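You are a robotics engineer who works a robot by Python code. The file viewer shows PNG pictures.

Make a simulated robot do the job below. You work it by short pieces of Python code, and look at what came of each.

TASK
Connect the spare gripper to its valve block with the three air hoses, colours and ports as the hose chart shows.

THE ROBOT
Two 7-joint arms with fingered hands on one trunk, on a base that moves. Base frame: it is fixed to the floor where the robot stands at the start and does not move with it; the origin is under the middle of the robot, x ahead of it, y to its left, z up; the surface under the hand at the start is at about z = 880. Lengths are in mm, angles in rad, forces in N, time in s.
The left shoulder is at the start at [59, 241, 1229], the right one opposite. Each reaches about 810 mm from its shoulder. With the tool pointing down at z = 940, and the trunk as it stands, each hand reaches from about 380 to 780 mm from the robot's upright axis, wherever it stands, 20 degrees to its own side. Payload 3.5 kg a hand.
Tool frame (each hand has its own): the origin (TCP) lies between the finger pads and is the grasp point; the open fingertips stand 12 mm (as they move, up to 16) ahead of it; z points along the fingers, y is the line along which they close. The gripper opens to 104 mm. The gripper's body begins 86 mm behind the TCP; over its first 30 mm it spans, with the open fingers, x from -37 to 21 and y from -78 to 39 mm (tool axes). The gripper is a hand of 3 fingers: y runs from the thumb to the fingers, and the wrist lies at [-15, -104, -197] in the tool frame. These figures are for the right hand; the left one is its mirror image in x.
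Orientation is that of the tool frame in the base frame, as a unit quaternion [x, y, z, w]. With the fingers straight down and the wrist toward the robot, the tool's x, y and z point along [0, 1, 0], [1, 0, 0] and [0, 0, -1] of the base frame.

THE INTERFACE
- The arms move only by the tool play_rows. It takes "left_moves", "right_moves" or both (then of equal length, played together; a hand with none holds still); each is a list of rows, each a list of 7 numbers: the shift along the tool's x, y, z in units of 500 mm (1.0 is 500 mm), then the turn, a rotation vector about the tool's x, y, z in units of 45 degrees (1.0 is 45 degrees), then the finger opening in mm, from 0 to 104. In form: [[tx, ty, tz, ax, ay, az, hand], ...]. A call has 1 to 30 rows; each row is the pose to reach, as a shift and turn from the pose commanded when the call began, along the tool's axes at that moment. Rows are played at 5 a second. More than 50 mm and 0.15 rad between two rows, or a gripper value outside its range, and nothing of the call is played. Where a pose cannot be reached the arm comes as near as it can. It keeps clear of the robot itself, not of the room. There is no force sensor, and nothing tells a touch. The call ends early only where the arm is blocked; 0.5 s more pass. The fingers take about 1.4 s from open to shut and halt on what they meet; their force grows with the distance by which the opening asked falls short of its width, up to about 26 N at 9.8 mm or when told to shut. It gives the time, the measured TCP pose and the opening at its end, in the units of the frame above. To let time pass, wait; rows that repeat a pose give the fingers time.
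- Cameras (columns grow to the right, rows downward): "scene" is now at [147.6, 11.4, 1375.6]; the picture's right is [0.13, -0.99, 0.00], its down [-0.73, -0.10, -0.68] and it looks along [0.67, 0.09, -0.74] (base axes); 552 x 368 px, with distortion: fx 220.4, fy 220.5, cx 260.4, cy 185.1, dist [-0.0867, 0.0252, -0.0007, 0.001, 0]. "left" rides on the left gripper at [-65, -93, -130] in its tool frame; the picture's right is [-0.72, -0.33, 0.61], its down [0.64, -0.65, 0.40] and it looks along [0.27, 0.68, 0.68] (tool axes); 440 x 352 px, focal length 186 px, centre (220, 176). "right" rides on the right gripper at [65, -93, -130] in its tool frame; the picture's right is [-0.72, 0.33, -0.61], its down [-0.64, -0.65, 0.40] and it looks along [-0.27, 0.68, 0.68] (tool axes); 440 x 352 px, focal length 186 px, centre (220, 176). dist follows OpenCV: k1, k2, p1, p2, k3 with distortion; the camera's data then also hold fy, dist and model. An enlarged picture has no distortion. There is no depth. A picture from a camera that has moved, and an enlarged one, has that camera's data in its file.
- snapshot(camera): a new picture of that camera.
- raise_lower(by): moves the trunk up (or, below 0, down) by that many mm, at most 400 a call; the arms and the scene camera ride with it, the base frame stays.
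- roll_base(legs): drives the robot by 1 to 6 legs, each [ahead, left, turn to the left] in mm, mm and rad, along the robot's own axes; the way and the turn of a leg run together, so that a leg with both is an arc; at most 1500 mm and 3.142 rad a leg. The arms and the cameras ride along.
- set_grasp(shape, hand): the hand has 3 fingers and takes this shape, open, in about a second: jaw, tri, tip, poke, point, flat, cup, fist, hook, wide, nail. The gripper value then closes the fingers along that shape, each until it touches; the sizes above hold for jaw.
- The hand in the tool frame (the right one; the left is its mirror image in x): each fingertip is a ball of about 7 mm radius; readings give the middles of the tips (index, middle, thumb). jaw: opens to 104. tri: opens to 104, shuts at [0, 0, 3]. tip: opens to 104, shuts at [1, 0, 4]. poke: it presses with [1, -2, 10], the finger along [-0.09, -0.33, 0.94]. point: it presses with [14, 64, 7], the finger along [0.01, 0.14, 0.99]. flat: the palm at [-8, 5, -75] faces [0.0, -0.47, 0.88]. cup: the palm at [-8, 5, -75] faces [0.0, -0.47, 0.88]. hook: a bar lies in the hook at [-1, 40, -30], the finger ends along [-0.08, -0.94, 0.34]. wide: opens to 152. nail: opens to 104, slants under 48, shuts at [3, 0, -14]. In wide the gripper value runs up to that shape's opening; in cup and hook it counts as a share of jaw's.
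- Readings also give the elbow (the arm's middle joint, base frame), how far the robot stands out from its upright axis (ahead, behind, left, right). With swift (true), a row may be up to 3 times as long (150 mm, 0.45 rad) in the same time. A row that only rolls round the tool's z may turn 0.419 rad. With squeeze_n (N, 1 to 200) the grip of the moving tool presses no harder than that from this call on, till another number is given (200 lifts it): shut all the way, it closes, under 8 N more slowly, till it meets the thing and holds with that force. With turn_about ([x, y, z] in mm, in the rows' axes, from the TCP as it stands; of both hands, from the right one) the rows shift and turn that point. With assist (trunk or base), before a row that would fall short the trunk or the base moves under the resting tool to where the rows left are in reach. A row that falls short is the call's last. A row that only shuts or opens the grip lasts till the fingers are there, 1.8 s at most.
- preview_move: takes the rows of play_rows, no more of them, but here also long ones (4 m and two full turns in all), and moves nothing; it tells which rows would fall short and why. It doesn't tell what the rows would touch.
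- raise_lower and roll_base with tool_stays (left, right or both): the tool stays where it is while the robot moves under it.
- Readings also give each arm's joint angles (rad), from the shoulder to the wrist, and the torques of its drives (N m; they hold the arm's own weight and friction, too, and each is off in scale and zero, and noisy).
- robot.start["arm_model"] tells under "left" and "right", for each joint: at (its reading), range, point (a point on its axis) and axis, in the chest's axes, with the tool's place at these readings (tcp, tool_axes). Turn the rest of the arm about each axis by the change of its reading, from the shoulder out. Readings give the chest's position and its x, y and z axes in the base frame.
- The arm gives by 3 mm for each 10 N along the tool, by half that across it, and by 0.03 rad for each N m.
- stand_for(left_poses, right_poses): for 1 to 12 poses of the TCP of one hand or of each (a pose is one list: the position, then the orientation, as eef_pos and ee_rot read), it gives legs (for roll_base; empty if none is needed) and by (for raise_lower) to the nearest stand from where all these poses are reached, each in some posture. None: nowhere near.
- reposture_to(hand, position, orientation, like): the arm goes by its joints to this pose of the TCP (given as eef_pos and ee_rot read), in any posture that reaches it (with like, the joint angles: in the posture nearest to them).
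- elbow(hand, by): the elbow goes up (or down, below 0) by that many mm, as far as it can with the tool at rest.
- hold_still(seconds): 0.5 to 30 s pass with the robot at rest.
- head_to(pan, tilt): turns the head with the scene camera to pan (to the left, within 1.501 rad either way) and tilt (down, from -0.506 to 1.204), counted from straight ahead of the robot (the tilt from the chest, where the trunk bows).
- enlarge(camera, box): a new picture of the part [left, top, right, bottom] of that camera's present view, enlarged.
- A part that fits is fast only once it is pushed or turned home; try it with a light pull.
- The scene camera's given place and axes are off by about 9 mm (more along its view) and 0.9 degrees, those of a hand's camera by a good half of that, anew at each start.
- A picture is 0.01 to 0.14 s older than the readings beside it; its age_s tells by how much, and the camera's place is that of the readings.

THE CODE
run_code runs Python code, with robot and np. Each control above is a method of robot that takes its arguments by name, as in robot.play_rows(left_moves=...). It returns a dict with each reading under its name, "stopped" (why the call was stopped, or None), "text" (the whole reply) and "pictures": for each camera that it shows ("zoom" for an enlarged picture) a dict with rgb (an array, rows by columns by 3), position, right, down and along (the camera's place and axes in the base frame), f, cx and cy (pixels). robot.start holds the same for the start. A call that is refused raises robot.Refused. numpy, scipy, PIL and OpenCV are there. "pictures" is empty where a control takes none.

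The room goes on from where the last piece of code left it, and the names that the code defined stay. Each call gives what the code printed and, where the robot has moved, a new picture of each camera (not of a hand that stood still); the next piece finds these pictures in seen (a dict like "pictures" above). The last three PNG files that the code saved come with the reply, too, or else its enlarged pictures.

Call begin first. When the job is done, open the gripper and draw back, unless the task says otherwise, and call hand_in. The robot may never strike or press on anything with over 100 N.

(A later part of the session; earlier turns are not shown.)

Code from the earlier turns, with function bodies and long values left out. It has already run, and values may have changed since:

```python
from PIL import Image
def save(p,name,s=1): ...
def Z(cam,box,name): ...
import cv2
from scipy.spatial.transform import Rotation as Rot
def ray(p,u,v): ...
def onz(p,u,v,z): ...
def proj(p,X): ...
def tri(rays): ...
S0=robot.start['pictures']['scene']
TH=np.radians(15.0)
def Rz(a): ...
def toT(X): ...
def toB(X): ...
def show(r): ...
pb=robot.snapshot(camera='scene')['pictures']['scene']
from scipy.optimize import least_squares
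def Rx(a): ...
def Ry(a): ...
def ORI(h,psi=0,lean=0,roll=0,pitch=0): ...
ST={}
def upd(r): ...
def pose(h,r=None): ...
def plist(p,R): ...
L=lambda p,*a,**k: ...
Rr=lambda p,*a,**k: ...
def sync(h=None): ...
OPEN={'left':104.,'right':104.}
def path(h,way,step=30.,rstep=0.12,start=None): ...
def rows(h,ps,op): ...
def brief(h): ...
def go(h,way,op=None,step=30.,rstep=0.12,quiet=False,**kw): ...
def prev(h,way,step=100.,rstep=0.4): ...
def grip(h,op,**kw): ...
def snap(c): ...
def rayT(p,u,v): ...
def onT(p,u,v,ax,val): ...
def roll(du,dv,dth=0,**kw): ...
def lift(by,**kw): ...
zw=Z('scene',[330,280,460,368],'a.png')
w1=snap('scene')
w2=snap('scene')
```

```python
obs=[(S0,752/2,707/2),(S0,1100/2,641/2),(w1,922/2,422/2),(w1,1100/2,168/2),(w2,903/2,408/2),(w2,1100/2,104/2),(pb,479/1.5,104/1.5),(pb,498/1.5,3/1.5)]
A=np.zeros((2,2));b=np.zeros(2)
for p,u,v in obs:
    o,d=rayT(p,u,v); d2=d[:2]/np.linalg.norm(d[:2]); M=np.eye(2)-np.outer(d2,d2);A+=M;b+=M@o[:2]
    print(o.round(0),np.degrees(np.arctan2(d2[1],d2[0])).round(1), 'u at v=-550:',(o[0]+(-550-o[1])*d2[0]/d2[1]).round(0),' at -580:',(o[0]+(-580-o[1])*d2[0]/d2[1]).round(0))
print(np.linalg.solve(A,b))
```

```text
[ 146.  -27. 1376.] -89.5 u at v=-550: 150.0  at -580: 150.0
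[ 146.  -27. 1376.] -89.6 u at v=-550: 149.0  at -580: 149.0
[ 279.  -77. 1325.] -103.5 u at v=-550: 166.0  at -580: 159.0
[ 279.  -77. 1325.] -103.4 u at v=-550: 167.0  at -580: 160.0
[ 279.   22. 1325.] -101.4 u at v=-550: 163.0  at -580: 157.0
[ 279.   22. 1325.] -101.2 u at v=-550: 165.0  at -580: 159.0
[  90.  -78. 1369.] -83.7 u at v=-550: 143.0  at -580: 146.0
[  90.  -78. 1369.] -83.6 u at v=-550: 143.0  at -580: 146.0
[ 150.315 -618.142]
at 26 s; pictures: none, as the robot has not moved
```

```python
PORT={'A':np.array([500,-110,923.]),'B':np.array([499,-170,923.]),'C':np.array([498,-230,923.]),'CLOSE':np.array([686,-277,925.]),'OPEN':np.array([686,-338,925.]),'BLOW':np.array([686,-398,925.])}
CAL={c:np.zeros(6) for c in ['scene','left','right']}
def camT(p,c=None,d=None):
    R=Rz(-TH)@np.array([p['right'],p['down'],p['along']],float).T
    U,_,Vt=np.linalg.svd(R);R=U@Vt
    o=toT(p['position'])
    if d is None: d=CAL[c or p['cam']]
    return o+R@d[:3],R@Rot.from_rotvec(d[3:]).as_matrix()
def snap(c):
    p=robot.snapshot(camera=c)['pictures'][c]; p['cam']=c; return p
def zoom(c,box):
    p=robot.enlarge(camera=c,box=[float(b) for b in box])['pictures']['zoom']; p['cam']=c; return p
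def norm_xy(p,uv):
    uv=np.atleast_2d(np.array(uv,float))
    if p.get('dist') is not None:
        K=np.array([[p['f'],0,p['cx']],[0,p.get('fy',p['f']),p['cy']],[0,0,1]])
        return cv2.undistortPoints(uv[:,None,:],K,np.array(p['dist'],float))[:,0]
    return (uv-[p['cx'],p['cy']])/p['f']
def RAY(p,u,v):
    o,R=camT(p); d=R@np.r_[norm_xy(p,[u,v])[0],1]; return o,d/np.linalg.norm(d)
def ON(p,u,v,ax,val):
    o,d=RAY(p,u,v); return o+d*(val-o[ax])/d[ax]
def PROJ(p,X):
    o,R=camT(p); c=(np.atleast_2d(X)-o)@R
    x,y=c[:,0]/c[:,2],c[:,1]/c[:,2]
    if p.get('dist') is not None:
        k1,k2,p1,p2,k3=p['dist'];r2=x*x+y*y;f=1+k1*r2+k2*r2*r2+k3*r2**3
        x,y=x*f+2*p1*x*y+p2*(r2+2*x*x),y*f+p1*(r2+2*y*y)+2*p2*x*y
    out=np.c_[p['cx']+p['f']*x,p['cy']+p.get('fy',p['f'])*y]; out[c[:,2]<=0]=-9999
    return out[0] if np.ndim(X)==1 else out
def zoom_at(c,X,k=6,base=None):
    base=base or snap(c); H,W=base['rgb'].shape[:2]
    u,v=PROJ(base,X)
    if not(0<u<W and 0<v<H): return None
    w,h=W/k,H/k; l=min(max(u-w/2,0),W-w); t=min(max(v-h/2,0),H-h)
    return zoom(c,[l,t,l+w,t+h])
def find_ring(z,X,maxoff=22):
    im=cv2.GaussianBlur(z['rgb'].astype(np.float32),(0,0),1.0)
    s=(im[...,0]-im[...,2])/(im.sum(2)+30)
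    m=(s>0.04).astype(np.uint8)
    cs,_=cv2.findContours(m,cv2.RETR_EXTERNAL,cv2.CHAIN_APPROX_NONE)
    o,R=camT(z); best=None
    for cn in cs:
        if len(cn)<30: continue
        d=np.c_[norm_xy(z,cn[:,0,:]),np.ones(len(cn))]@R.T
        P=o+d*((X[0]-o[0])/d[:,0])[:,None]; Q=P[:,1:]
        sol=np.linalg.lstsq(np.c_[2*Q,np.ones(len(Q))],(Q**2).sum(1),rcond=None)[0]
        c=sol[:2]; rad=np.sqrt(sol[2]+c@c); res=np.std(np.linalg.norm(Q-c,axis=1))
        off=np.linalg.norm(c-X[1:])
        if 8<rad<14 and res<0.7 and off<maxoff and (best is None or off<best[0]): best=(off,c,rad,res)
    if best is None: return None
    C=np.r_[X[0],best[1]]; cc=(C-o)@R
    return dict(xy=cc[:2]/cc[2],C=C,rad=best[2],res=best[3])
OBS=[];VIEW=[0]
def collect(c,names=None,verbose=True):
    base=snap(c); VIEW[0]+=1; got=[]
    for n in names or PORT:
        z=zoom_at(c,PORT[n],5,base)
        if z is None: continue
        f=find_ring(z,PORT[n])
        if f is None: continue
        meta={k:v for k,v in z.items() if k!='rgb'}
        OBS.append(dict(cam=c,view=VIEW[0],name=n,xy=f['xy'],p=meta)); got.append(f"{n}{f['C'][1:].round(1)} r{f['rad']:.1f}/{f['res']:.2f}")
    if verbose: print(c,VIEW[0],'; '.join(got))
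collect('scene');collect('left');collect('right')
robot.head_to(pan=-0.4,tilt=0.8); collect('scene')
robot.head_to(pan=0.0,tilt=0.6); collect('scene')
robot.head_to(pan=-1.1,tilt=0.9); collect('scene')
robot.head_to(pan=-0.5,tilt=0.3); collect('scene')
robot.head_to(pan=-0.5,tilt=0.8); collect('scene')
```

```text
scene 1 A[-107.6  922.9] r11.7/0.28; B[-169.   921.5] r11.7/0.29; C[-230.7  919.9] r11.8/0.34; OPEN[-334.7  928.8] r11.4/0.24; BLOW[-403.7  929.5] r11.3/0.29
left 2 
right 3 CLOSE[-266.3  928.4] r11.4/0.18
scene 4 A[-107.1  919.2] r11.7/0.33; B[-169.3  917.4] r11.8/0.33; C[-231.8  915.3] r11.9/0.43; CLOSE[-264.2  925.5] r11.5/0.26; OPEN[-333.8  925.8] r11.5/0.28; BLOW[-403.2  926.3] r11.4/0.26
scene 5 A[-107.8  916.1] r11.8/0.37; B[-170.6  914. ] r12.0/0.39; C[-233.9  911.9] r12.3/0.41; CLOSE[-263.8  923.9] r11.5/0.28; OPEN[-333.6  924.6] r11.3/0.59; BLOW[-402.6  925. ] r11.5/0.26
scene 6 A[-108.4  922.6] r11.7/0.27; B[-169.8  921.2] r11.8/0.30; C[-231.6  919.8] r11.9/0.26; OPEN[-336.3  928. ] r11.5/0.23; BLOW[-405.6  928.5] r11.4/0.29
scene 7 C[-230.5  918.4] r12.1/0.33; CLOSE[-263.3  928.2] r11.4/0.27; OPEN[-332.7  929. ] r11.4/0.29; BLOW[-401.5  929.8] r11.3/0.30
scene 8 A[-107.  920.] r11.7/0.33; B[-168.9  918.3] r11.8/0.32; C[-231.5  916.4] r11.9/0.42; CLOSE[-264.3  925.9] r11.4/0.24; OPEN[-334.   926.5] r11.5/0.26; BLOW[-403.2  927. ] r11.4/0.30
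at 34 s; pictures: scene, 113_zoom.png, 114_zoom.png, 115_zoom.png
```

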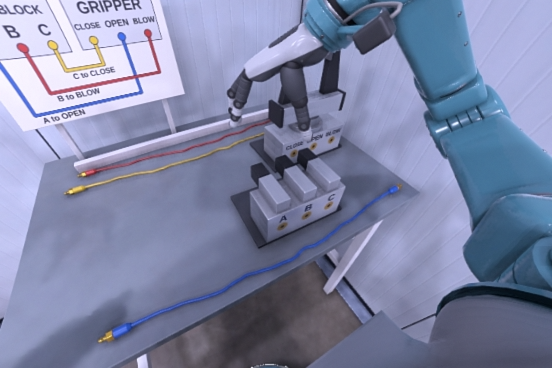

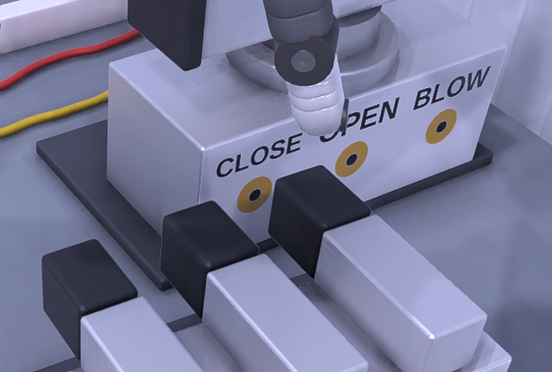

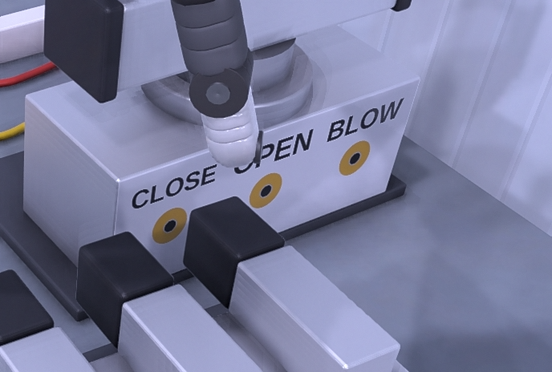

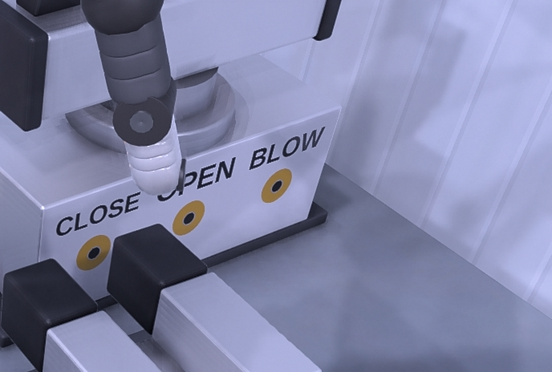

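```python
PORT.update(A=np.array([500,-108,922.]),B=np.array([500,-169,922.]),C=np.array([500,-231,922.]),CLOSE=np.array([686,-265,926.]),OPEN=np.array([686,-334,926.]),BLOW=np.array([686,-403,926.]))
BOX={'table':([421,-502,850],[1090,416,880]),'valve':([498,-265,880],[582,-74,970]),'vplate':([495,-282,880],[665,-52,888]),
'solA':([505,-126,970],[615,-90,1012]),'solB':([505,-187,970],[615,-151,1012]),'solC':([505,-249,970],[615,-213,1012]),
'grip':([684,-445,880],[780,-222,975]),'cross':([700,-455,1000],[770,-215,1070]),'gfing':([710,-430,1060],[760,-240,1220]),
'wall':([-1000,-700,0],[1300,-555,2500]),'chart':([1000,-100,1000],[1060,340,1400]),'bar':([980,-420,880],[1020,320,905])}
def handpts(h,g):
    s=1 if h=='right' else -1
    P=[(6,g/2+7,3,7.5),(-11,g/2+7,4,7.5),(0,-g/2-8,2,8),(8,g/2*0.8+17,-20,9),(-14,g/2*0.8+17,-20,9),(0,-g/2*0.8-18,-22,10),
       (10,g/2*0.5+24,-45,11),(-16,g/2*0.5+24,-45,11),(2,-g/2*0.45-30,-50,14),(8,22,-75,15),(-15,22,-75,15),(0,-35,-80,22),
       (-8,10,-100,29),(-8,-20,-105,29),(-8,-49,-110,29),(-10,-62,-140,45),(-15,-104,-197,58),(68,-97,-138,28)]
    P=np.array(P,float);P[:,0]*=s; return P
def clear(h,p,R,g=None,skip=()):
    P=handpts(h,OPEN[h] if g is None else g); W=p+P[:,:3]@R.T; best=(1e9,None,None)
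    for n,(lo,hi) in BOX.items():
        if n in skip: continue
        d=np.linalg.norm(np.maximum(np.maximum(np.array(lo)-W,W-np.array(hi)),0),axis=1)-P[:,3]
        i=d.argmin()
        if d[i]<best[0]: best=(round(float(d[i]),1),n,int(i))
    return best
def pclear(h,way,g=None,skip=()):
    return min((clear(h,p,R,g,skip) for p,R in path(h,way,10,0.05)),key=lambda t:t[0])
views=[([480,-180,1060],ORI('right',-90)),([470,-100,1060],ORI('right',-110,0,-20)),([480,-250,1060],ORI('right',-50,0,-15)),([470,-260,1050],ORI('right',-20,20,0)),([560,-330,1030],ORI('right',-40,10,-10)),([590,-330,1030],ORI('right',-80,0,0)),([600,-335,1000],ORI('right',0,15,-10))]
for i in range(len(views)): print(pclear('right',views[:i+1],50),clear('right',np.array(views[i][0]),views[i][1],50))
prev('right',views,step=200,rstep=1)
```

```text
(36.7, 'solB', 1) (36.7, 'solB', 1)
(27.2, 'solA', 0) (27.2, 'solA', 0)
(26.6, 'solB', 1) (28.4, 'solC', 1)
(26.6, 'solB', 1) (32.7, 'solC', 1)
(17.7, 'solC', 0) (43.5, 'solC', 3)
(17.7, 'solC', 0) (60.5, 'cross', 7)
(17.7, 'solC', 0) (36.8, 'solC', 4)
preview right 9 : right hand would fall short: row 1, 2 (row 1: joint 4 at its end (1 is at the shoulder); short by 40.0 mm and 0.227 rad; another posture of the arm reaches the last pose; with assist the robot looks for a place from which the rows are in reach)
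right fingertips at the last pose, as now bent (base frame): [[646.0, -114.0, 986.0], [662.0, -109.0, 989.0], [681.0, -224.0, 1009.0]]
at 34 s; pictures: scene
```

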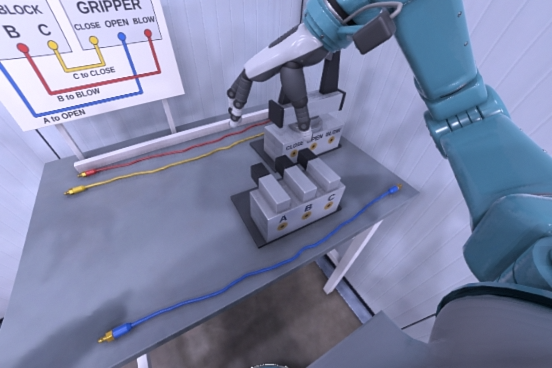

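```python
views=[([560,-300,1070],ORI('right',-60,0,0)),([590,-340,1030],ORI('right',-80,0,0)),([600,-340,1000],ORI('right',0,15,-10)),([620,-350,960],ORI('right',10,0,-20)),([540,-350,970],ORI('right',-45,0,15)),
([470,-330,990],ORI('right',0,10,0)),([450,-310,980],ORI('right',-15,25,15)),([450,-270,1050],ORI('right',15,20,-10))]
for i in range(len(views)): print(pclear('right',views[:i+1],50),clear('right',np.array(views[i][0]),views[i][1],50))
r=prev('right',views,step=200,rstep=1)
```

```text
(53.8, 'solC', 0) (55.1, 'solC', 0)
(53.8, 'solC', 0) (60.5, 'cross', 7)
(41.6, 'solC', 3) (41.7, 'solC', 6)
(12.0, 'gfing', 16) (12.0, 'gfing', 16)
(12.0, 'gfing', 16) (29.3, 'wall', 16)
(12.0, 'gfing', 16) (33.5, 'valve', 1)
(12.0, 'gfing', 16) (31.7, 'valve', 1)
(12.0, 'gfing', 16) (53.7, 'solC', 1)
preview right 11 : every row is in reach
right fingertips at the last pose, as now bent (base frame): [[472.0, -97.0, 1036.0], [485.0, -87.0, 1040.0], [533.0, -193.0, 1059.0]]
at 34 s; pictures: scene
```

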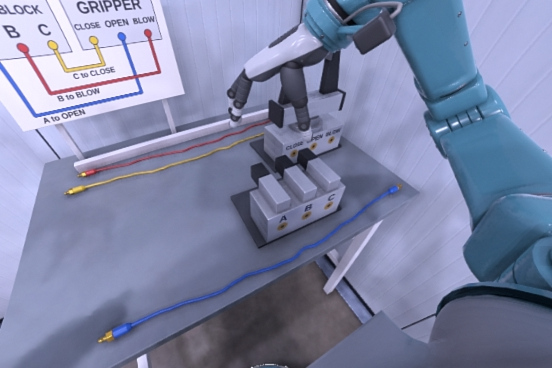

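```python
views[3]=([605,-350,960],ORI('right',5,15,-20)); views[4]=([540,-340,970],ORI('right',-45,0,10))
ims=[]
for w in views[:3]:
    go('right',[w],op=50); print(ST['stands out']); collect('right'); ims.append(snap('right')['rgb'])
save(np.hstack(ims),'a.png')
```

```text
right t=35.4 p=[ 559.4 -299.7 1070.4] err=[-0.6  0.3  0.4] aerr=[ 0.3  0.2 -0.2] open=49.2 elbow=[ 221. -443. 1182.] q=[ 1.03  1.63 -0.51  1.99  1.83 -1.23 -0.12] chest=[ 190.  101. 1160.]
[496.0, 240.0, 597.0, 604.0]
right 9 CLOSE[-268.1  927. ] r11.5/0.14
right t=36.4 p=[ 589.1 -337.1 1031.1] err=[-0.9  2.9  1.1] aerr=[ 0.2  0.1 -0.2] open=49.2 elbow=[ 222. -442. 1178.] q=[ 0.95  1.64 -0.58  1.97  1.57 -1.1   0.22] chest=[ 190.  100. 1160.]
[528.0, 240.0, 597.0, 604.0]
right 10 CLOSE[-270.8  926.3] r11.6/0.12; OPEN[-339.7  926.8] r11.6/0.12
right t=39.4 p=[ 600.6 -339.7 1000.5] err=[0.6 0.3 0.5] aerr=[ 0.1 -0.  -0.4] open=49.2 elbow=[ 298. -429. 1122.] q=[ 1.12  1.32 -0.62  1.6   1.85 -1.59 -1.41] chest=[ 191.  100. 1159.]
[491.0, 240.0, 597.0, 592.0]
right 11 CLOSE[-262.   927.4] r11.3/0.22; BLOW[-399.1  927.9] r11.5/0.10
at 39 s; pictures: scene, right, a.png
```

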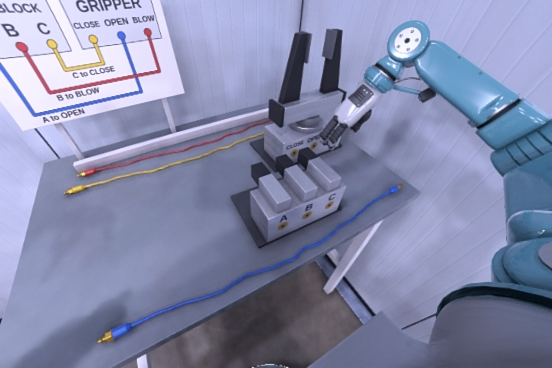

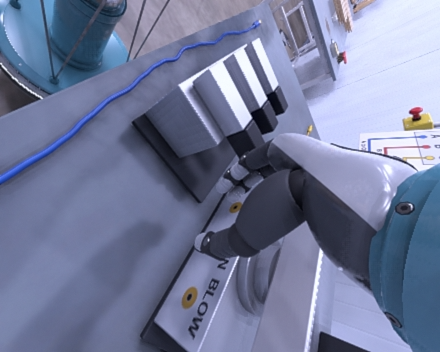

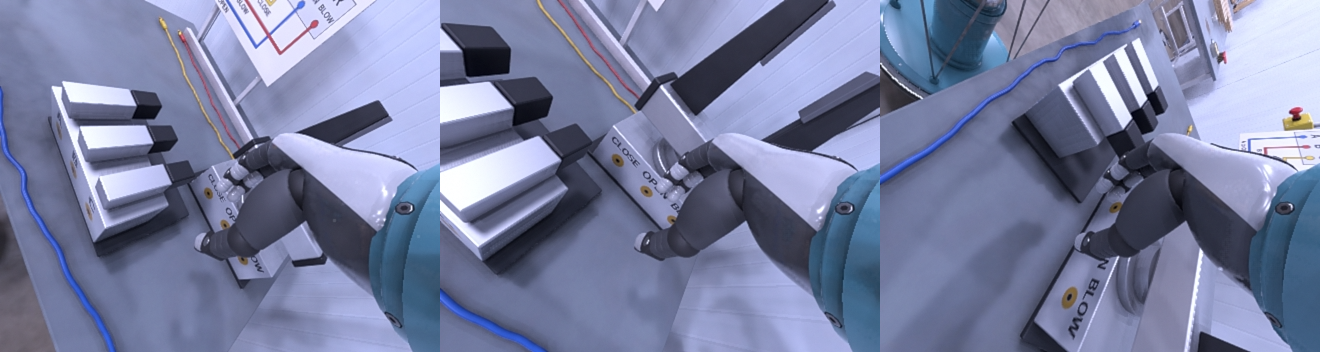

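```python
def settle(s=0.5): return upd(robot.hold_still(seconds=s))
ims=[]
for w in views[3:]:
    print(pclear('right',[w]))
    go('right',[w],quiet=True); settle(); brief('right'); print(ST['stands out']); collect('right'); ims.append(snap('right')['rgb'])
save(np.vstack([np.hstack(ims[:3]),np.hstack(ims[3:]+[ims[0]*0])]),'a.png')
```

```text
(30.9, 'valve', 6)
right t=40.7 p=[ 604.6 -349.9  960.8] err=[-0.4  0.1  0.8] aerr=[ 0.2  0.  -0.1] open=49.2 elbow=[ 303. -425. 1110.] q=[ 1.08  1.3  -0.68  1.65  1.69 -1.56 -1.49] chest=[ 191.  100. 1159.]
[497.0, 240.0, 597.0, 590.0]
right 12 BLOW[-400.7  928.5] r11.5/0.10
(31.0, 'valve', 6)
right t=43.5 p=[ 538.3 -339.5  972. ] err=[-1.7  0.5  2. ] aerr=[-0.1  0.  -0.3] open=49.2 elbow=[ 181. -436. 1218.] q=[ 0.86  1.87 -0.92  1.87  2.48 -0.78 -1.12] chest=[ 191.  100. 1159.]
[466.0, 240.0, 597.0, 611.0]
right 13 C[-223.3  923.6] r11.0/0.57; BLOW[-403.9  927.2] r11.6/0.09
(30.4, 'valve', 0)
right t=45.9 p=[ 469.3 -328.5  990.6] err=[-0.7  1.5  0.6] aerr=[-0.1 -0.  -0.4] open=49.2 elbow=[ 169. -434. 1217.] q=[ 0.97  1.89 -0.88  1.93  2.41 -1.26 -1.66] chest=[ 191.  100. 1159.]
[396.0, 240.0, 597.0, 604.0]
right 14 CLOSE[-262.1  927.3] r11.6/0.11; OPEN[-331.5  927.6] r11.7/0.09
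(30.6, 'valve', 1)
right t=47.7 p=[ 448.2 -308.4  980.6] err=[-1.8  1.6  0.6] aerr=[-0.3  0.2 -0.4] open=49.2 elbow=[  79. -404. 1215.] q=[ 1.34  2.17 -1.46  2.17  2.69 -0.83 -1.97] chest=[ 190.   98. 1160.]
[396.0, 240.0, 597.0, 594.0]
right 15 A[-109.4  931.3] r10.5/0.40; B[-164.1  929.8] r11.0/0.34; C[-220.4  928.3] r11.5/0.27; OPEN[-333.   930.8] r11.6/0.09; BLOW[-402.  931.] r11.7/0.08
(33.0, 'valve', 1)
right t=49.7 p=[ 449.8 -269.  1050.6] err=[-0.2  1.   0.6] aerr=[ 0.1  0.4 -0.2] open=49.2 elbow=[ 154. -435. 1207.] q=[ 1.25  1.88 -0.81  2.22  2.31 -1.35 -1.58] chest=[ 189.   99. 1160.]
[396.0, 240.0, 597.0, 602.0]
right 16 C[-215.6  921. ] r11.1/0.58; CLOSE[-261.2  929.8] r11.6/0.11
at 50 s; pictures: scene, right, a.png
```

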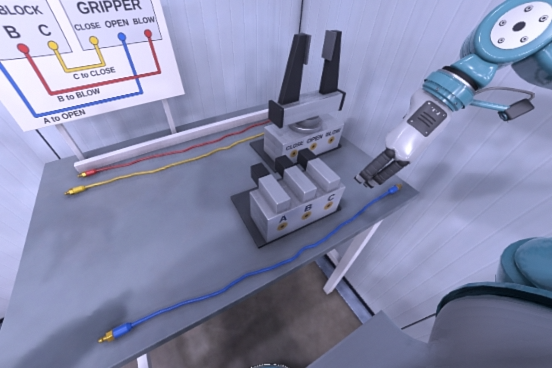

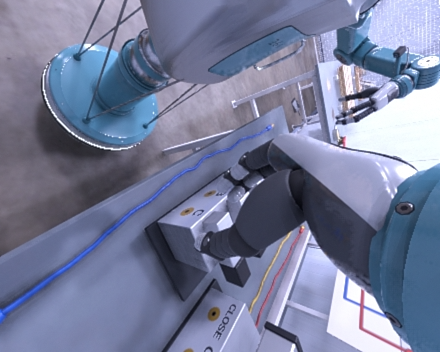

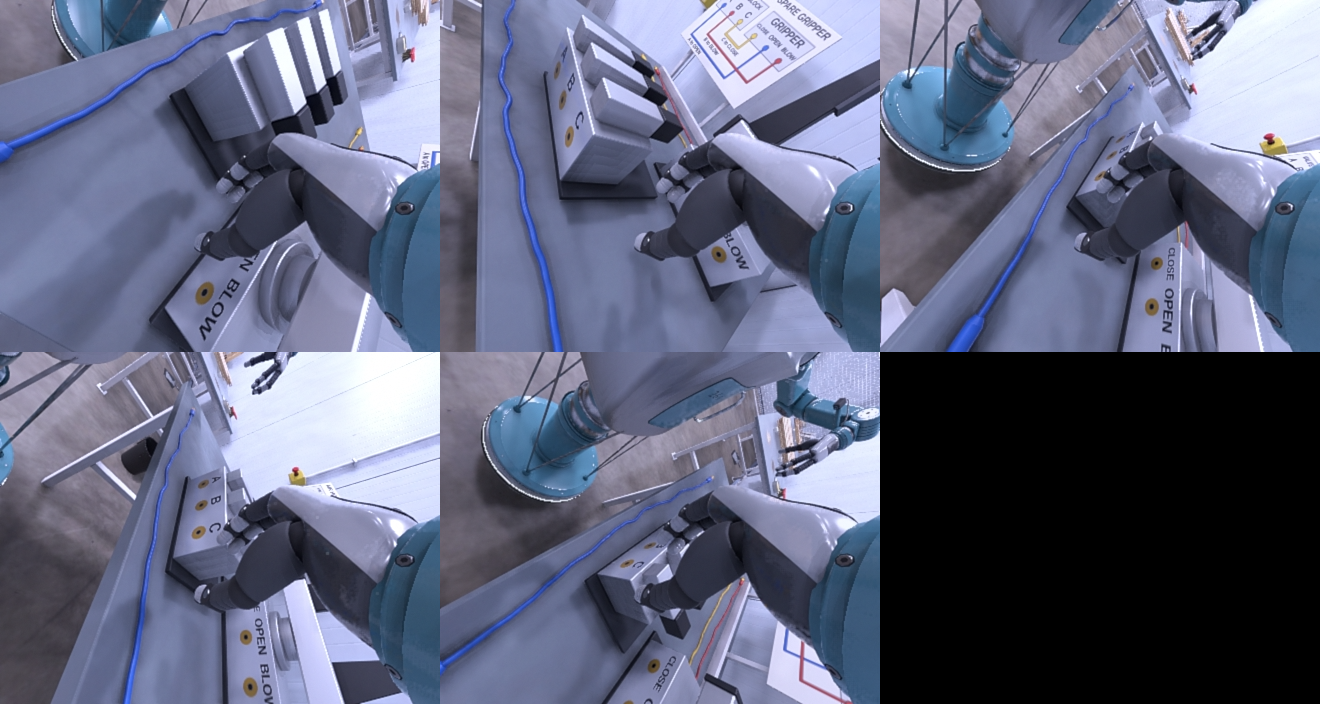

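```python
go('right',[([530,-340,1060],ORI('right',-40,0,0))]); settle(); collect('right')
views=[([470,20,1000],ORI('left',20,10,0)),([450,-20,970],ORI('left',30,25,-15)),([450,-90,1040],ORI('left',0,20,10)),([500,-100,1050],ORI('left',50,0,-10)),([560,-120,1060],ORI('left',60,10,0)),([600,-110,1060],ORI('left',20,10,0)),([620,-20,980],ORI('left',10,10,-20))]
for i in range(len(views)): print(pclear('left',views[:i+1],50),clear('left',np.array(views[i][0]),views[i][1],50))
r=prev('left',views,step=200,rstep=1)
```

```text
right t=51.9 p=[ 530.7 -339.4 1061.3] err=[0.7 0.6 1.3] aerr=[ 0.1  0.1 -0.1] open=49.2 elbow=[ 203. -444. 1194.] q=[ 1.08  1.72 -0.66  1.81  2.15 -1.3  -0.73] chest=[ 189.   99. 1160.]
right 17 BLOW[-404.9  929.2] r11.3/0.36
(63.4, 'valve', 0) (63.4, 'valve', 0)
(33.8, 'valve', 1) (33.8, 'valve', 1)
(28.4, 'valve', 1) (41.3, 'solA', 1)
(25.8, 'solA', 1) (32.1, 'solA', 1)
(25.8, 'solA', 1) (37.7, 'solB', 0)
(25.8, 'solA', 1) (37.4, 'solB', 0)
(-4.1, 'solA', 0) (31.0, 'solA', 0)
preview left 8 : left hand would fall short: row 3, 4 (row 3: the arm would meet the robot's body; short by 49.0 mm and 0.384 rad; another posture of the arm reaches the last pose; with assist the robot looks for a place from which the rows are in reach)
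left fingertips at the last pose, as now bent (base frame): [[623.0, 88.0, 995.0], [639.0, 95.0, 997.0], [581.0, 191.0, 957.0]]
at 52 s; pictures: scene, right, 201_zoom.png, 202_zoom.png, 203_zoom.png
```

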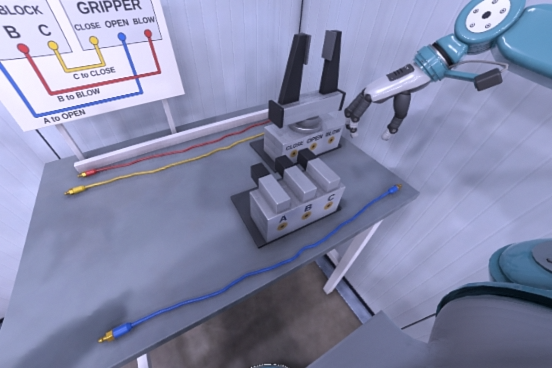

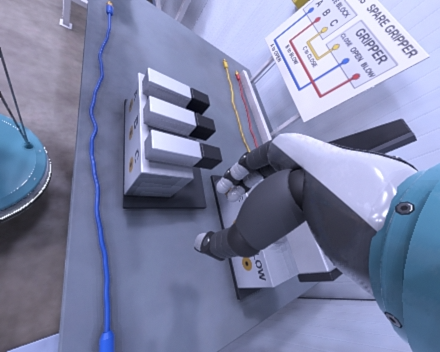

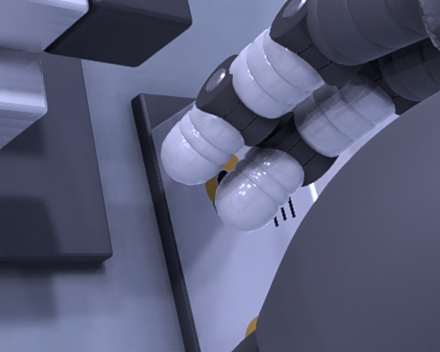

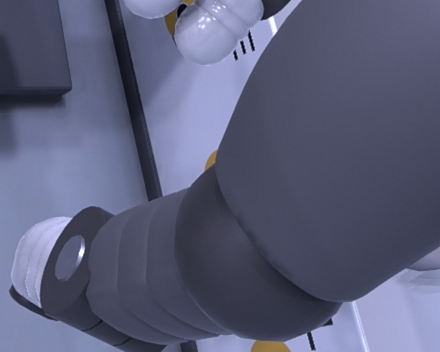

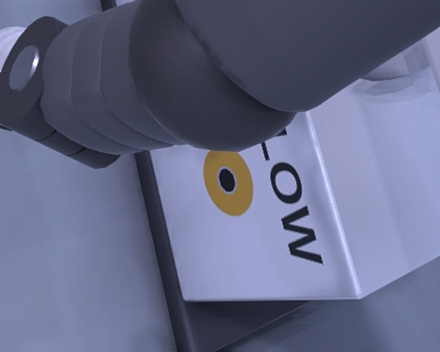

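```python
roll(-90,0); settle()
collect('scene'); collect('right')
views=[([470,20,1000],ORI('left',20,10,0)),([450,-20,970],ORI('left',30,25,-15)),([450,-90,1040],ORI('left',0,20,10)),([500,-100,1050],ORI('left',50,0,-10)),([560,-120,1060],ORI('left',60,10,0)),([570,-70,1060],ORI('left',20,10,0))]
print(pclear('left',views,50))
r=prev('left',views,step=200,rstep=1)
```

```text
base [ 38.6 101.4] 0.1 stopped None stands [458.0, 240.0, 597.0, 607.0]
scene 18 A[-106.   922.3] r11.7/0.29; B[-168.1  919.7] r11.6/0.33; C[-231.   917.4] r12.0/0.23; OPEN[-333.7  926.8] r11.5/0.23; BLOW[-403.1  927.3] r11.4/0.25
right 19 A[-109.2  925.1] r10.4/0.59; B[-165.   921.9] r10.8/0.53; C[-222.6  918.5] r11.3/0.44; BLOW[-405.6  926.1] r11.6/0.13
(25.8, 'solA', 1)
preview left 7 : left hand would fall short: row 6 (row 6: joint 2 at its end (1 is at the shoulder); short by 7.0 mm and 0.035 rad; another posture of the arm reaches the last pose; with assist the robot looks for a place from which the rows are in reach)
left fingertips at the last pose, as now bent (base frame): [[597.0, 31.0, 1057.0], [612.0, 40.0, 1059.0], [535.0, 130.0, 1059.0]]
at 54 s; pictures: scene, right, left, 219_zoom.png, 220_zoom.png, 221_zoom.png
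```

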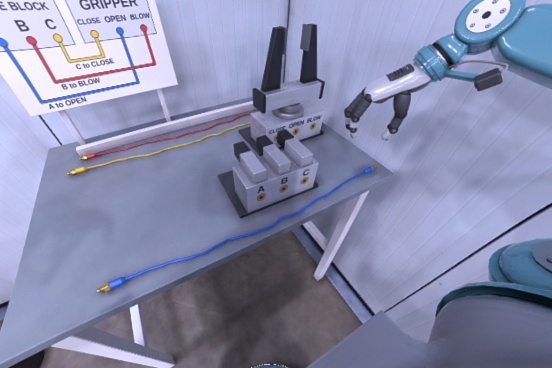

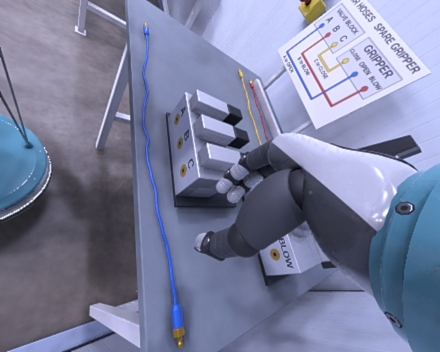

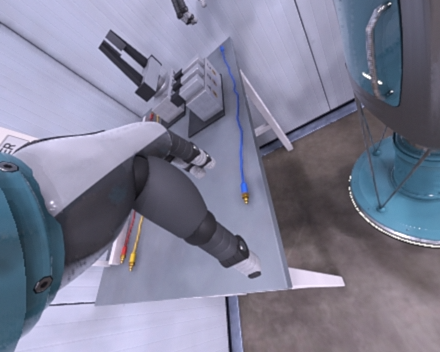

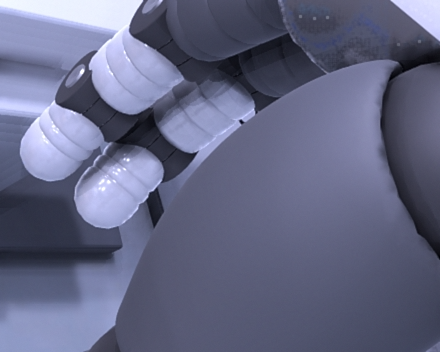

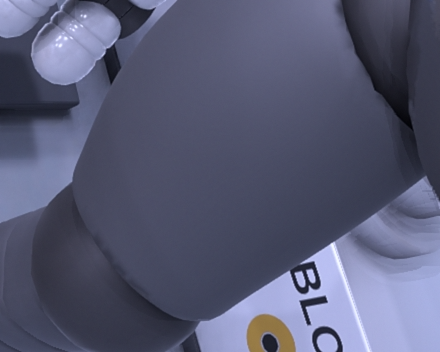

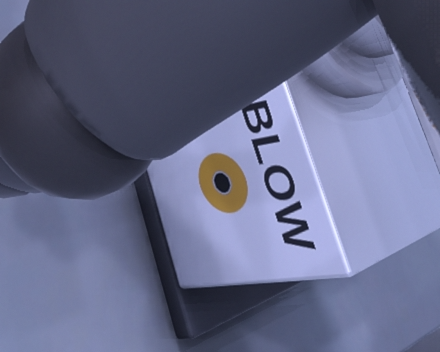

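```python
views[4]=([540,-80,1060],ORI('left',55,10,0))
ims=[]
for w in views:
    c=pclear('left',[w],50); assert c[0]>15,c
    go('left',[w],op=50,quiet=True); settle(); brief('left'); collect('left'); ims.append(snap('left')['rgb'])
save(np.vstack([np.hstack(ims[:3]),np.hstack(ims[3:])]),'a.png')
```

```text
left t=57.8 p=[ 470.2   21.4 1000.8] err=[0.2 1.4 0.8] aerr=[-0.3 -0.   0.3] open=49.6 elbow=[ 409.  361. 1069.] q=[ 1.4   0.16 -1.09  1.95  0.99 -1.52  0.29] chest=[  99.  100. 1161.]
left 20 A[-124.9  922.1] r12.4/0.27; B[-190.5  920.5] r12.4/0.29
left t=59.7 p=[448.5 -18.2 971. ] err=[-1.5  1.8  1. ] aerr=[-0.1  0.2 -0.1] open=49.6 elbow=[ 395.  330. 1033.] q=[ 1.3   0.05 -1.38  2.13  0.31 -1.59  0.65] chest=[  99.  100. 1161.]
left 21 A[-116.9  930. ] r12.1/0.13; B[-179.6  929.6] r12.2/0.17; C[-243.6  929.1] r12.6/0.21
left t=61.9 p=[ 449.3  -88.2 1040.1] err=[-0.7  1.8  0.1] aerr=[-0.1 -0.1  0.2] open=49.6 elbow=[ 410.  253. 1181.] q=[ 1.8  -0.2  -1.33  1.51  1.26 -1.36  0.01] chest=[ 100.   99. 1160.]
left 22 A[-125.7  909.4] r12.8/0.29
left t=64.6 p=[ 498.9  -99.7 1051.2] err=[-1.1  0.3  1.2] aerr=[-0.3 -0.3 -0. ] open=49.6 elbow=[ 409.  280. 1218.] q=[ 1.92 -0.1  -1.53  1.59  1.02 -1.17  1.15] chest=[  99.  100. 1164.]
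left 23 A[-115.7  928.9] r11.9/0.26; B[-177.   926.6] r12.0/0.27; C[-239.9  924.1] r12.3/0.29; BLOW[-409.5  937. ] r11.5/0.23
left t=66.2 p=[ 539.5  -78.2 1060.9] err=[-0.5  1.8  0.9] aerr=[-0.   0.1 -0.2] open=49.6 elbow=[ 395.  241. 1235.] q=[ 1.99 -0.24 -1.53  1.25  1.22 -1.34  0.88] chest=[  99.  100. 1164.]
left 24 A[-113.3  928.1] r11.4/0.40; B[-174.4  923.5] r11.8/0.43; C[-238.1  918.6] r12.4/0.46; OPEN[-339.2  933.1] r11.6/0.19; BLOW[-407.3  934.3] r11.5/0.22
left t=68.4 p=[ 569.9  -68.5 1061.2] err=[-0.1  1.5  1.2] aerr=[-0.  -0.1 -0.1] open=49.6 elbow=[ 410.  279. 1214.] q=[ 1.93 -0.11 -1.48  1.16  1.52 -1.07  0.04] chest=[ 101.   99. 1159.]
left 25 BLOW[-418.  931.] r11.6/0.29
at 68 s; pictures: scene, left, a.png
```

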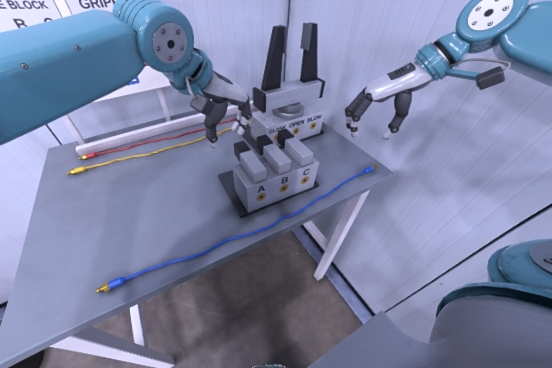

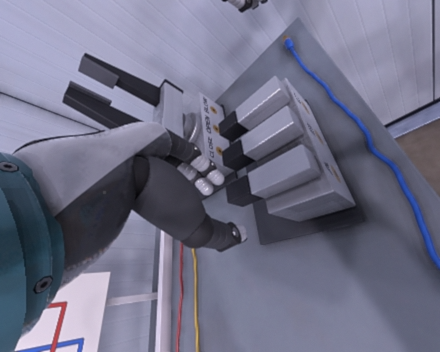

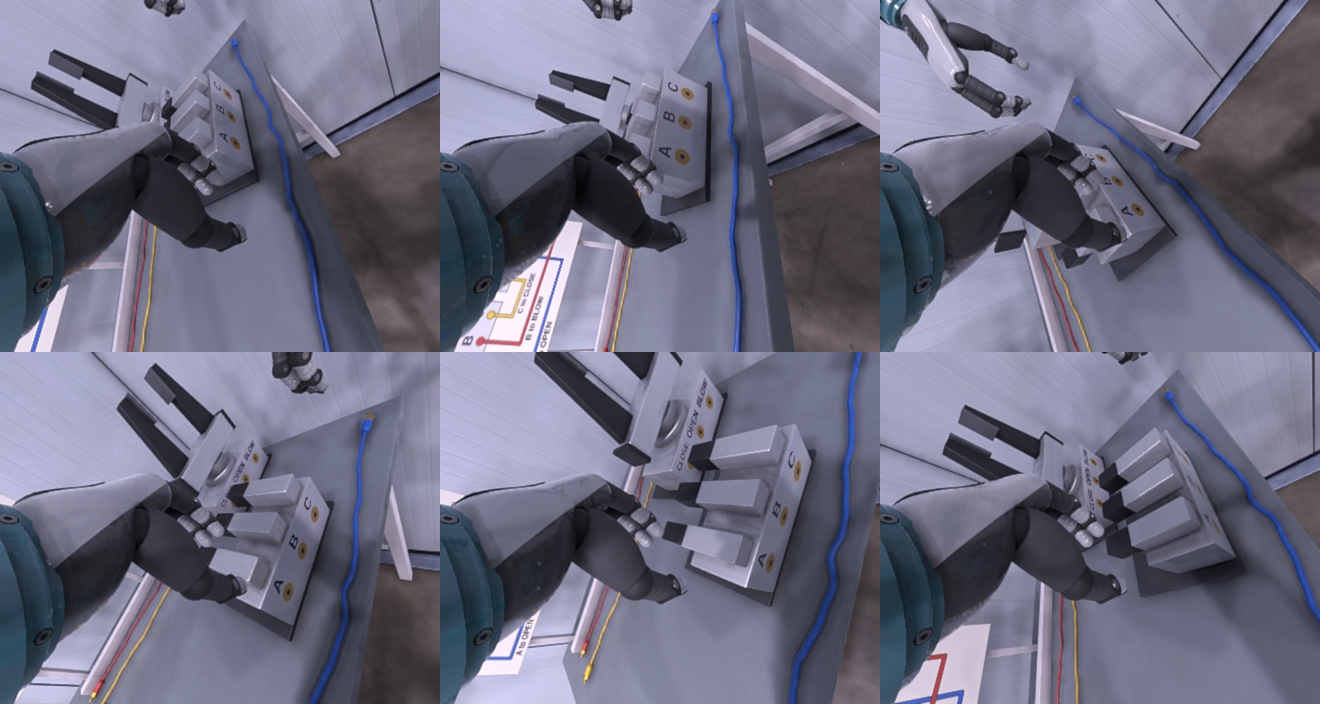

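```python
def ports_from(v):
    out={}
    for names,(u,w,z,yaw,sp) in ((('A','B','C'),v[:5]),(('CLOSE','OPEN','BLOW'),v[5:10])):
        t=np.array([-np.sin(yaw),np.cos(yaw),0])
        for k,n in zip((1,0,-1),names): out[n]=np.array([u,w,z])+k*sp*t
    return out
cams=['scene','left','right']
def bundle(obs,verbose=True):
    vs=sorted({o['view'] for o in obs}); vi={v:i for i,v in enumerate(vs)}
    pre=[camT(o['p'],d=np.zeros(6)) for o in obs]
    def res(x,raw=False):
        P=ports_from(x[:10]); D=x[10:28].reshape(3,6); N=x[28:].reshape(-1,6); r=[]
        for o,(c0,Rc) in zip(obs,pre):
            d=D[cams.index(o['cam'])]+(0 if raw else N[vi[o['view']]])
            c=(P[o['name']]-c0-Rc@d[:3])@(Rc@Rot.from_rotvec(d[3:]).as_matrix())
            e=(c[:2]/c[2]-o['xy'])*c[2]
            r.append(e if raw else e/(0.15+0.0005*c[2]))
        if raw: return np.array(r)
        r=list(np.ravel(r))
        r+=list((D/np.array([[6,6,9,.012,.012,.012]]+[[4,4,5,.008,.008,.008]]*2)).ravel())
        r+=list((N/np.array([.7,.7,.7,.002,.002,.002])).ravel())
        return np.array(r)
    x0=np.r_[500,-169,922,0,60,686,-334,926,0,70,np.zeros(18+6*len(vs))]
    s=least_squares(res,x0,x_scale=np.r_[[1,1,1,.01,1]*2,[1,1,1,.002,.002,.002]*(3+len(vs))],loss='soft_l1')
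    cov=np.linalg.inv(s.jac.T@s.jac); sd=np.sqrt(np.diag(cov))
    if verbose:
        print('cost',s.cost,len(obs)); print('ports',s.x[:10],'\n sd',sd[:10])
        for i,c in enumerate(cams): print(c,s.x[10+6*i:13+6*i],np.degrees(s.x[13+6*i:16+6*i]),'sd',sd[10+6*i:13+6*i],np.degrees(sd[13+6*i:16+6*i]))
        rr=res(s.x,True)
        for v in vs: print(v,[ (o['name'],tuple(np.round(e,1).tolist())) for o,e in zip(obs,rr) if o['view']==v])
    return s.x
xs=bundle(OBS)
```

```text
cost 15.59528970086493 76
ports [ 490.764 -165.15   931.231   -0.029   59.791  681.87  -334.256  931.164    0.011   69.938] 
 sd [0.629 0.6   1.249 0.002 0.151 0.837 0.677 1.412 0.003 0.205]
scene [ 2.219 -0.78  -3.848] [-0.005  0.066 -0.165] sd [1.005 1.449 1.302] [0.147 0.109 0.117]
left [-1.385  5.866 -7.942] [-0.424  0.403  0.297] sd [1.395 1.299 1.444] [0.17  0.224 0.195]
right [ -0.407   0.489 -12.156] [ 0.851 -0.276 -0.034] sd [1.325 1.065 1.355] [0.169 0.19  0.113]
1 [('A', (-0.1, 0.1)), ('B', (-0.1, 0.2)), ('C', (-0.0, 0.1)), ('OPEN', (-0.1, 0.1)), ('BLOW', (-0.0, 0.2))]
3 [('CLOSE', (-0.7, 0.1))]
4 [('A', (0.2, -0.0)), ('B', (0.1, -0.0)), ('C', (0.2, -0.1)), ('CLOSE', (0.1, -0.0)), ('OPEN', (0.2, -0.2)), ('BLOW', (0.1, -0.1))]
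5 [('A', (0.0, -0.5)), ('B', (-0.0, -0.5)), ('C', (-0.0, -0.5)), ('CLOSE', (0.1, -0.6)), ('OPEN', (-0.2, -0.5)), ('BLOW', (0.1, -0.6))]
6 [('A', (-0.0, 0.5)), ('B', (-0.0, 0.5)), ('C', (-0.0, 0.6)), ('OPEN', (-0.1, 0.7)), ('BLOW', (-0.0, 0.6))]
7 [('C', (-0.5, -0.2)), ('CLOSE', (-0.3, -0.4)), ('OPEN', (-0.5, -0.3)), ('BLOW', (-0.4, -0.3))]
8 [('A', (0.1, 0.1)), ('B', (0.1, 0.1)), ('C', (0.1, 0.0)), ('CLOSE', (0.1, 0.0)), ('OPEN', (0.0, 0.1)), ('BLOW', (0.1, 0.0))]
9 [('CLOSE', (0.1, 0.6))]
10 [('CLOSE', (-0.4, 0.2)), ('OPEN', (-0.4, 0.1))]
11 [('CLOSE', (0.4, 0.8)), ('BLOW', (0.2, 1.3))]
12 [('BLOW', (-0.3, -1.1))]
13 [('C', (-0.0, -0.5)), ('BLOW', (0.6, -0.3))]
14 [('CLOSE', (-0.0, -0.1)), ('OPEN', (0.1, -0.2))]
15 [('A', (0.0, -0.1)), ('B', (0.1, 0.0)), ('C', (0.1, 0.2)), ('OPEN', (-0.1, 0.3)), ('BLOW', (-0.2, 0.2))]
16 [('C', (-0.3, -1.0)), ('CLOSE', (-0.4, -1.5))]
17 [('BLOW', (-0.4, -0.0))]
18 [('A', (0.2, -0.2)), ('B', (0.2, -0.2)), ('C', (0.1, 0.1)), ('OPEN', (0.2, 0.1)), ('BLOW', (0.2, 0.1))]
19 [('A', (1.2, 0.8)), ('B', (1.2, 0.7)), ('C', (1.3, 0.6)), ('BLOW', (1.3, 0.3))]
20 [('A', (0.3, 0.4)), ('B', (0.4, 0.5))]
21 [('A', (0.3, -1.0)), ('B', (0.3, -0.8)), ('C', (0.2, -0.7))]
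22 [('A', (0.3, 2.6))]
23 [('A', (-0.6, 0.1)), ('B', (-0.6, 0.1)), ('C', (-0.5, 0.2)), ('BLOW', (-0.4, 0.1))]
24 [('A', (-0.5, -0.7)), ('B', (-0.5, -0.8)), ('C', (-0.5, -0.8)), ('OPEN', (-1.0, -1.1)), ('BLOW', (-0.9, -1.1))]
25 [('BLOW', (0.4, -0.1))]
at 68 s; pictures: none, as the robot has not moved
```

```python
def apply(xs):
    global YAW
    for i,c in enumerate(cams): CAL[c]=xs[10+6*i:16+6*i].copy()
    PORT.update(ports_from(xs[:10])); YAW={n:np.degrees(xs[3] if n in 'ABC' and len(n)==1 else xs[8]) for n in PORT}
apply(xs); print(PORT,YAW)
from PIL import ImageDraw
def grid(z,s=2,step=50):
    im=Image.fromarray(z['rgb']).resize((z['rgb'].shape[1]*s,z['rgb'].shape[0]*s),Image.LANCZOS); return im
X=[470,-445,888]
zs=zoom_at('scene',X,8);zr=zoom_at('right',X,6);zl=zoom_at('left',X,10)
save(zs,'a.png',2);save(zr,'b.png',2);save(zl,'c.png',2)
```

```text
{'A': array([ 492.508, -105.384,  931.231]), 'B': array([ 490.764, -165.15 ,  931.231]), 'C': array([ 489.02 , -224.915,  931.231]), 'CLOSE': array([ 681.08 , -264.322,  931.164]), 'OPEN': array([ 681.87 , -334.256,  931.164]), 'BLOW': array([ 682.661, -404.19 ,  931.164])} {'A': np.float64(-1.6715412479353278), 'B': np.float64(-1.6715412479353278), 'C': np.float64(-1.6715412479353278), 'CLOSE': np.float64(0.6474203664235778), 'OPEN': np.float64(0.6474203664235778), 'BLOW': np.float64(0.6474203664235778)}
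at 68 s; pictures: a.png, b.png, c.png
```

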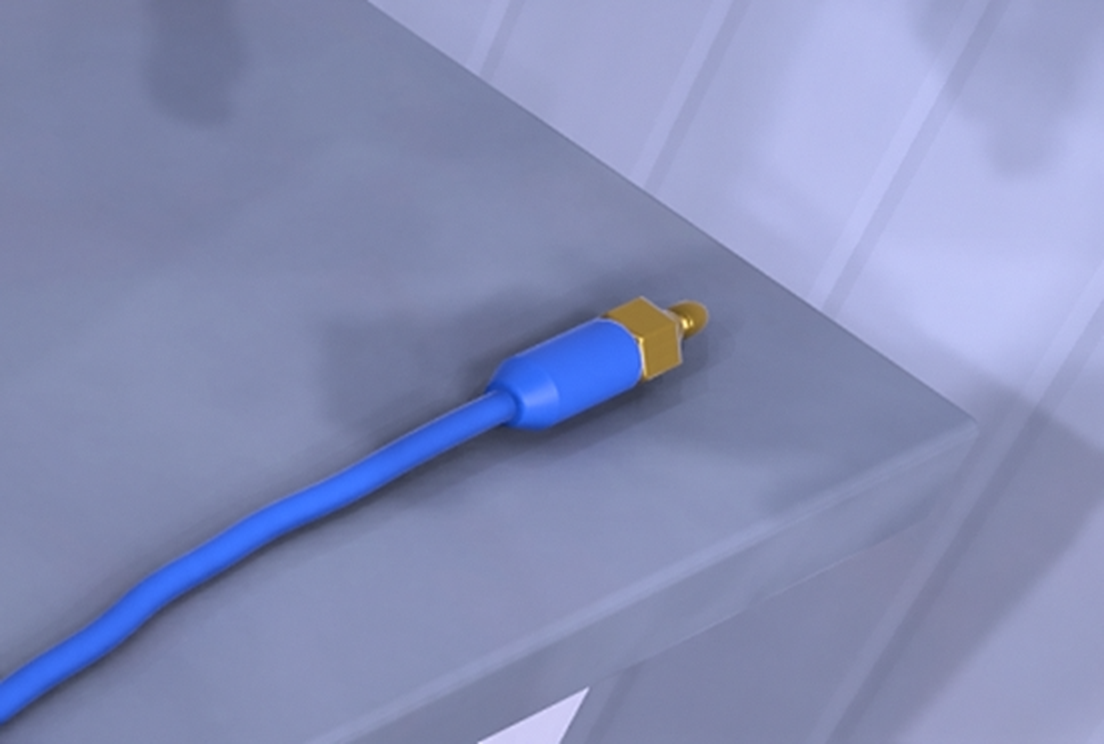

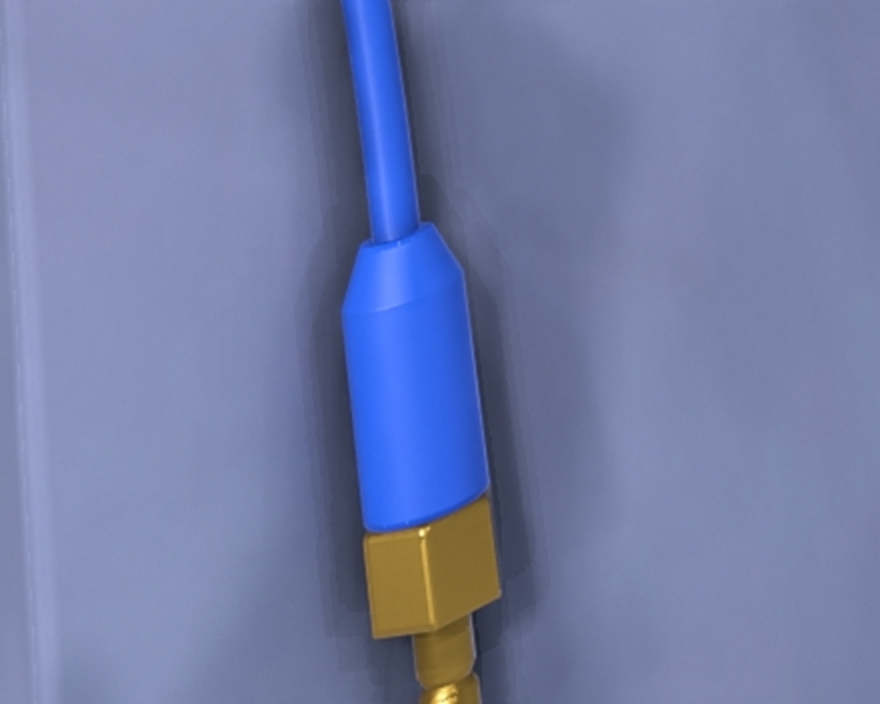

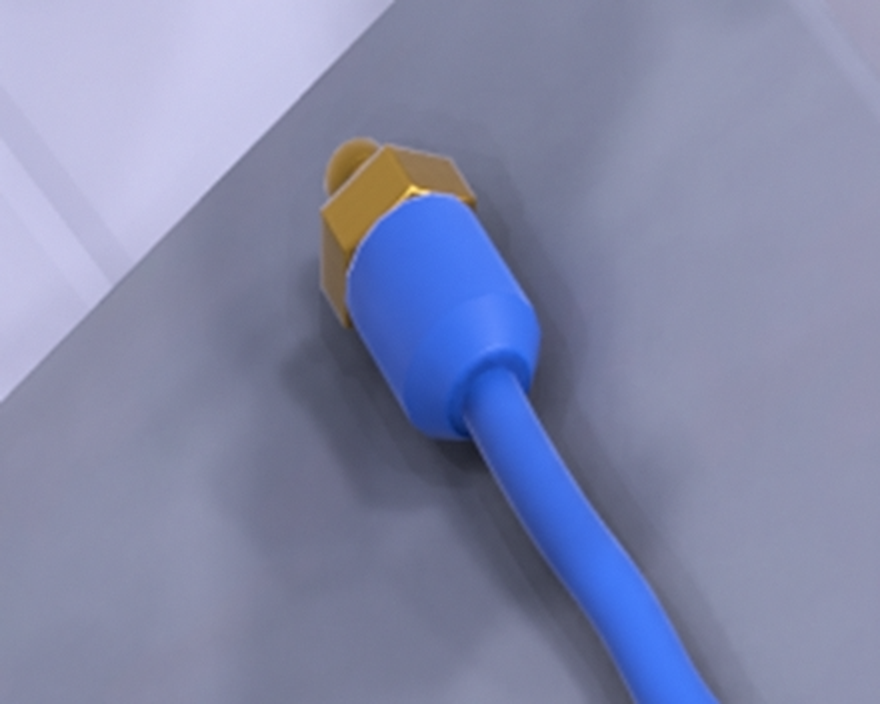

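```python
def TR(*a,s=2): 
    X,e=tri([RAY(p,(u+.5)/s-.5,(v+.5)/s-.5) for p,u,v in a]); return X.round(1),e
print('back',TR((zs,505,405),(zr,394,238),(zl,493,380)))
print('cone start',TR((zs,527,393),(zr,405,290),(zl,470,360)))
print('junction',TR((zs,620,352),(zr,427,510),(zl,410,260)))
print('hex top front corner',TR((zs,682,325),(zr,430,632),(zl,453,157)))
print('hex top back corner',TR((zs,644,338),(zr,422,530),(zl,413,189)))
print('tip',TR((zs,706,312),(zl,350,160)))
print('corner',ON(zs,975/2,420/2,2,880))
for a in [(343,310),(465,275),(364,525),(488,490),(368,200),(417,200),(413,640),(473,625),(373,638),(501,595)]: print(a,ON(zr,a[0]/2,a[1]/2,2,888).round(1))
zl2=zoom_at('scene',[470,230,888],8); save(zl2,'a.png',2)
zl3=zoom_at('right',[470,230,888],8); save(zl3,'b.png',2)
```

```text
back (array([ 466.3, -431.3,  889.3]), [0.43, 1.2, 0.91])
cone start (array([ 466.9, -437.3,  889.3]), [0.15, 1.18, 1.03])
junction (array([ 466.6, -460.2,  889.7]), [0.95, 1.34, 1.26])
hex top front corner (array([ 461.3, -469. ,  893.7]), [2.96, 0.95, 3.85])
hex top back corner (array([ 462.9, -459.9,  896. ]), [0.71, 1.4, 1.04])
tip (array([ 468. , -487.7,  887.7]), [0.26, 0.26])
corner [ 426.394 -517.666  880.   ]
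(343, 310) [ 458.1 -436.7  888. ]
(465, 275) [ 474.5 -438.2  888. ]
(364, 525) [ 458.1 -458.5  888. ]
(488, 490) [ 474.3 -460.9  888. ]
(368, 200) [ 462.7 -426.4  888. ]
(417, 200) [ 469.2 -428.4  888. ]
(413, 640) [ 462.7 -471.5  888. ]
(473, 625) [ 470.4 -473.   888. ]
(373, 638) [ 457.8 -469.4  888. ]
(501, 595) [ 474.4 -471.6  888. ]
at 68 s; pictures: a.png, b.png
```

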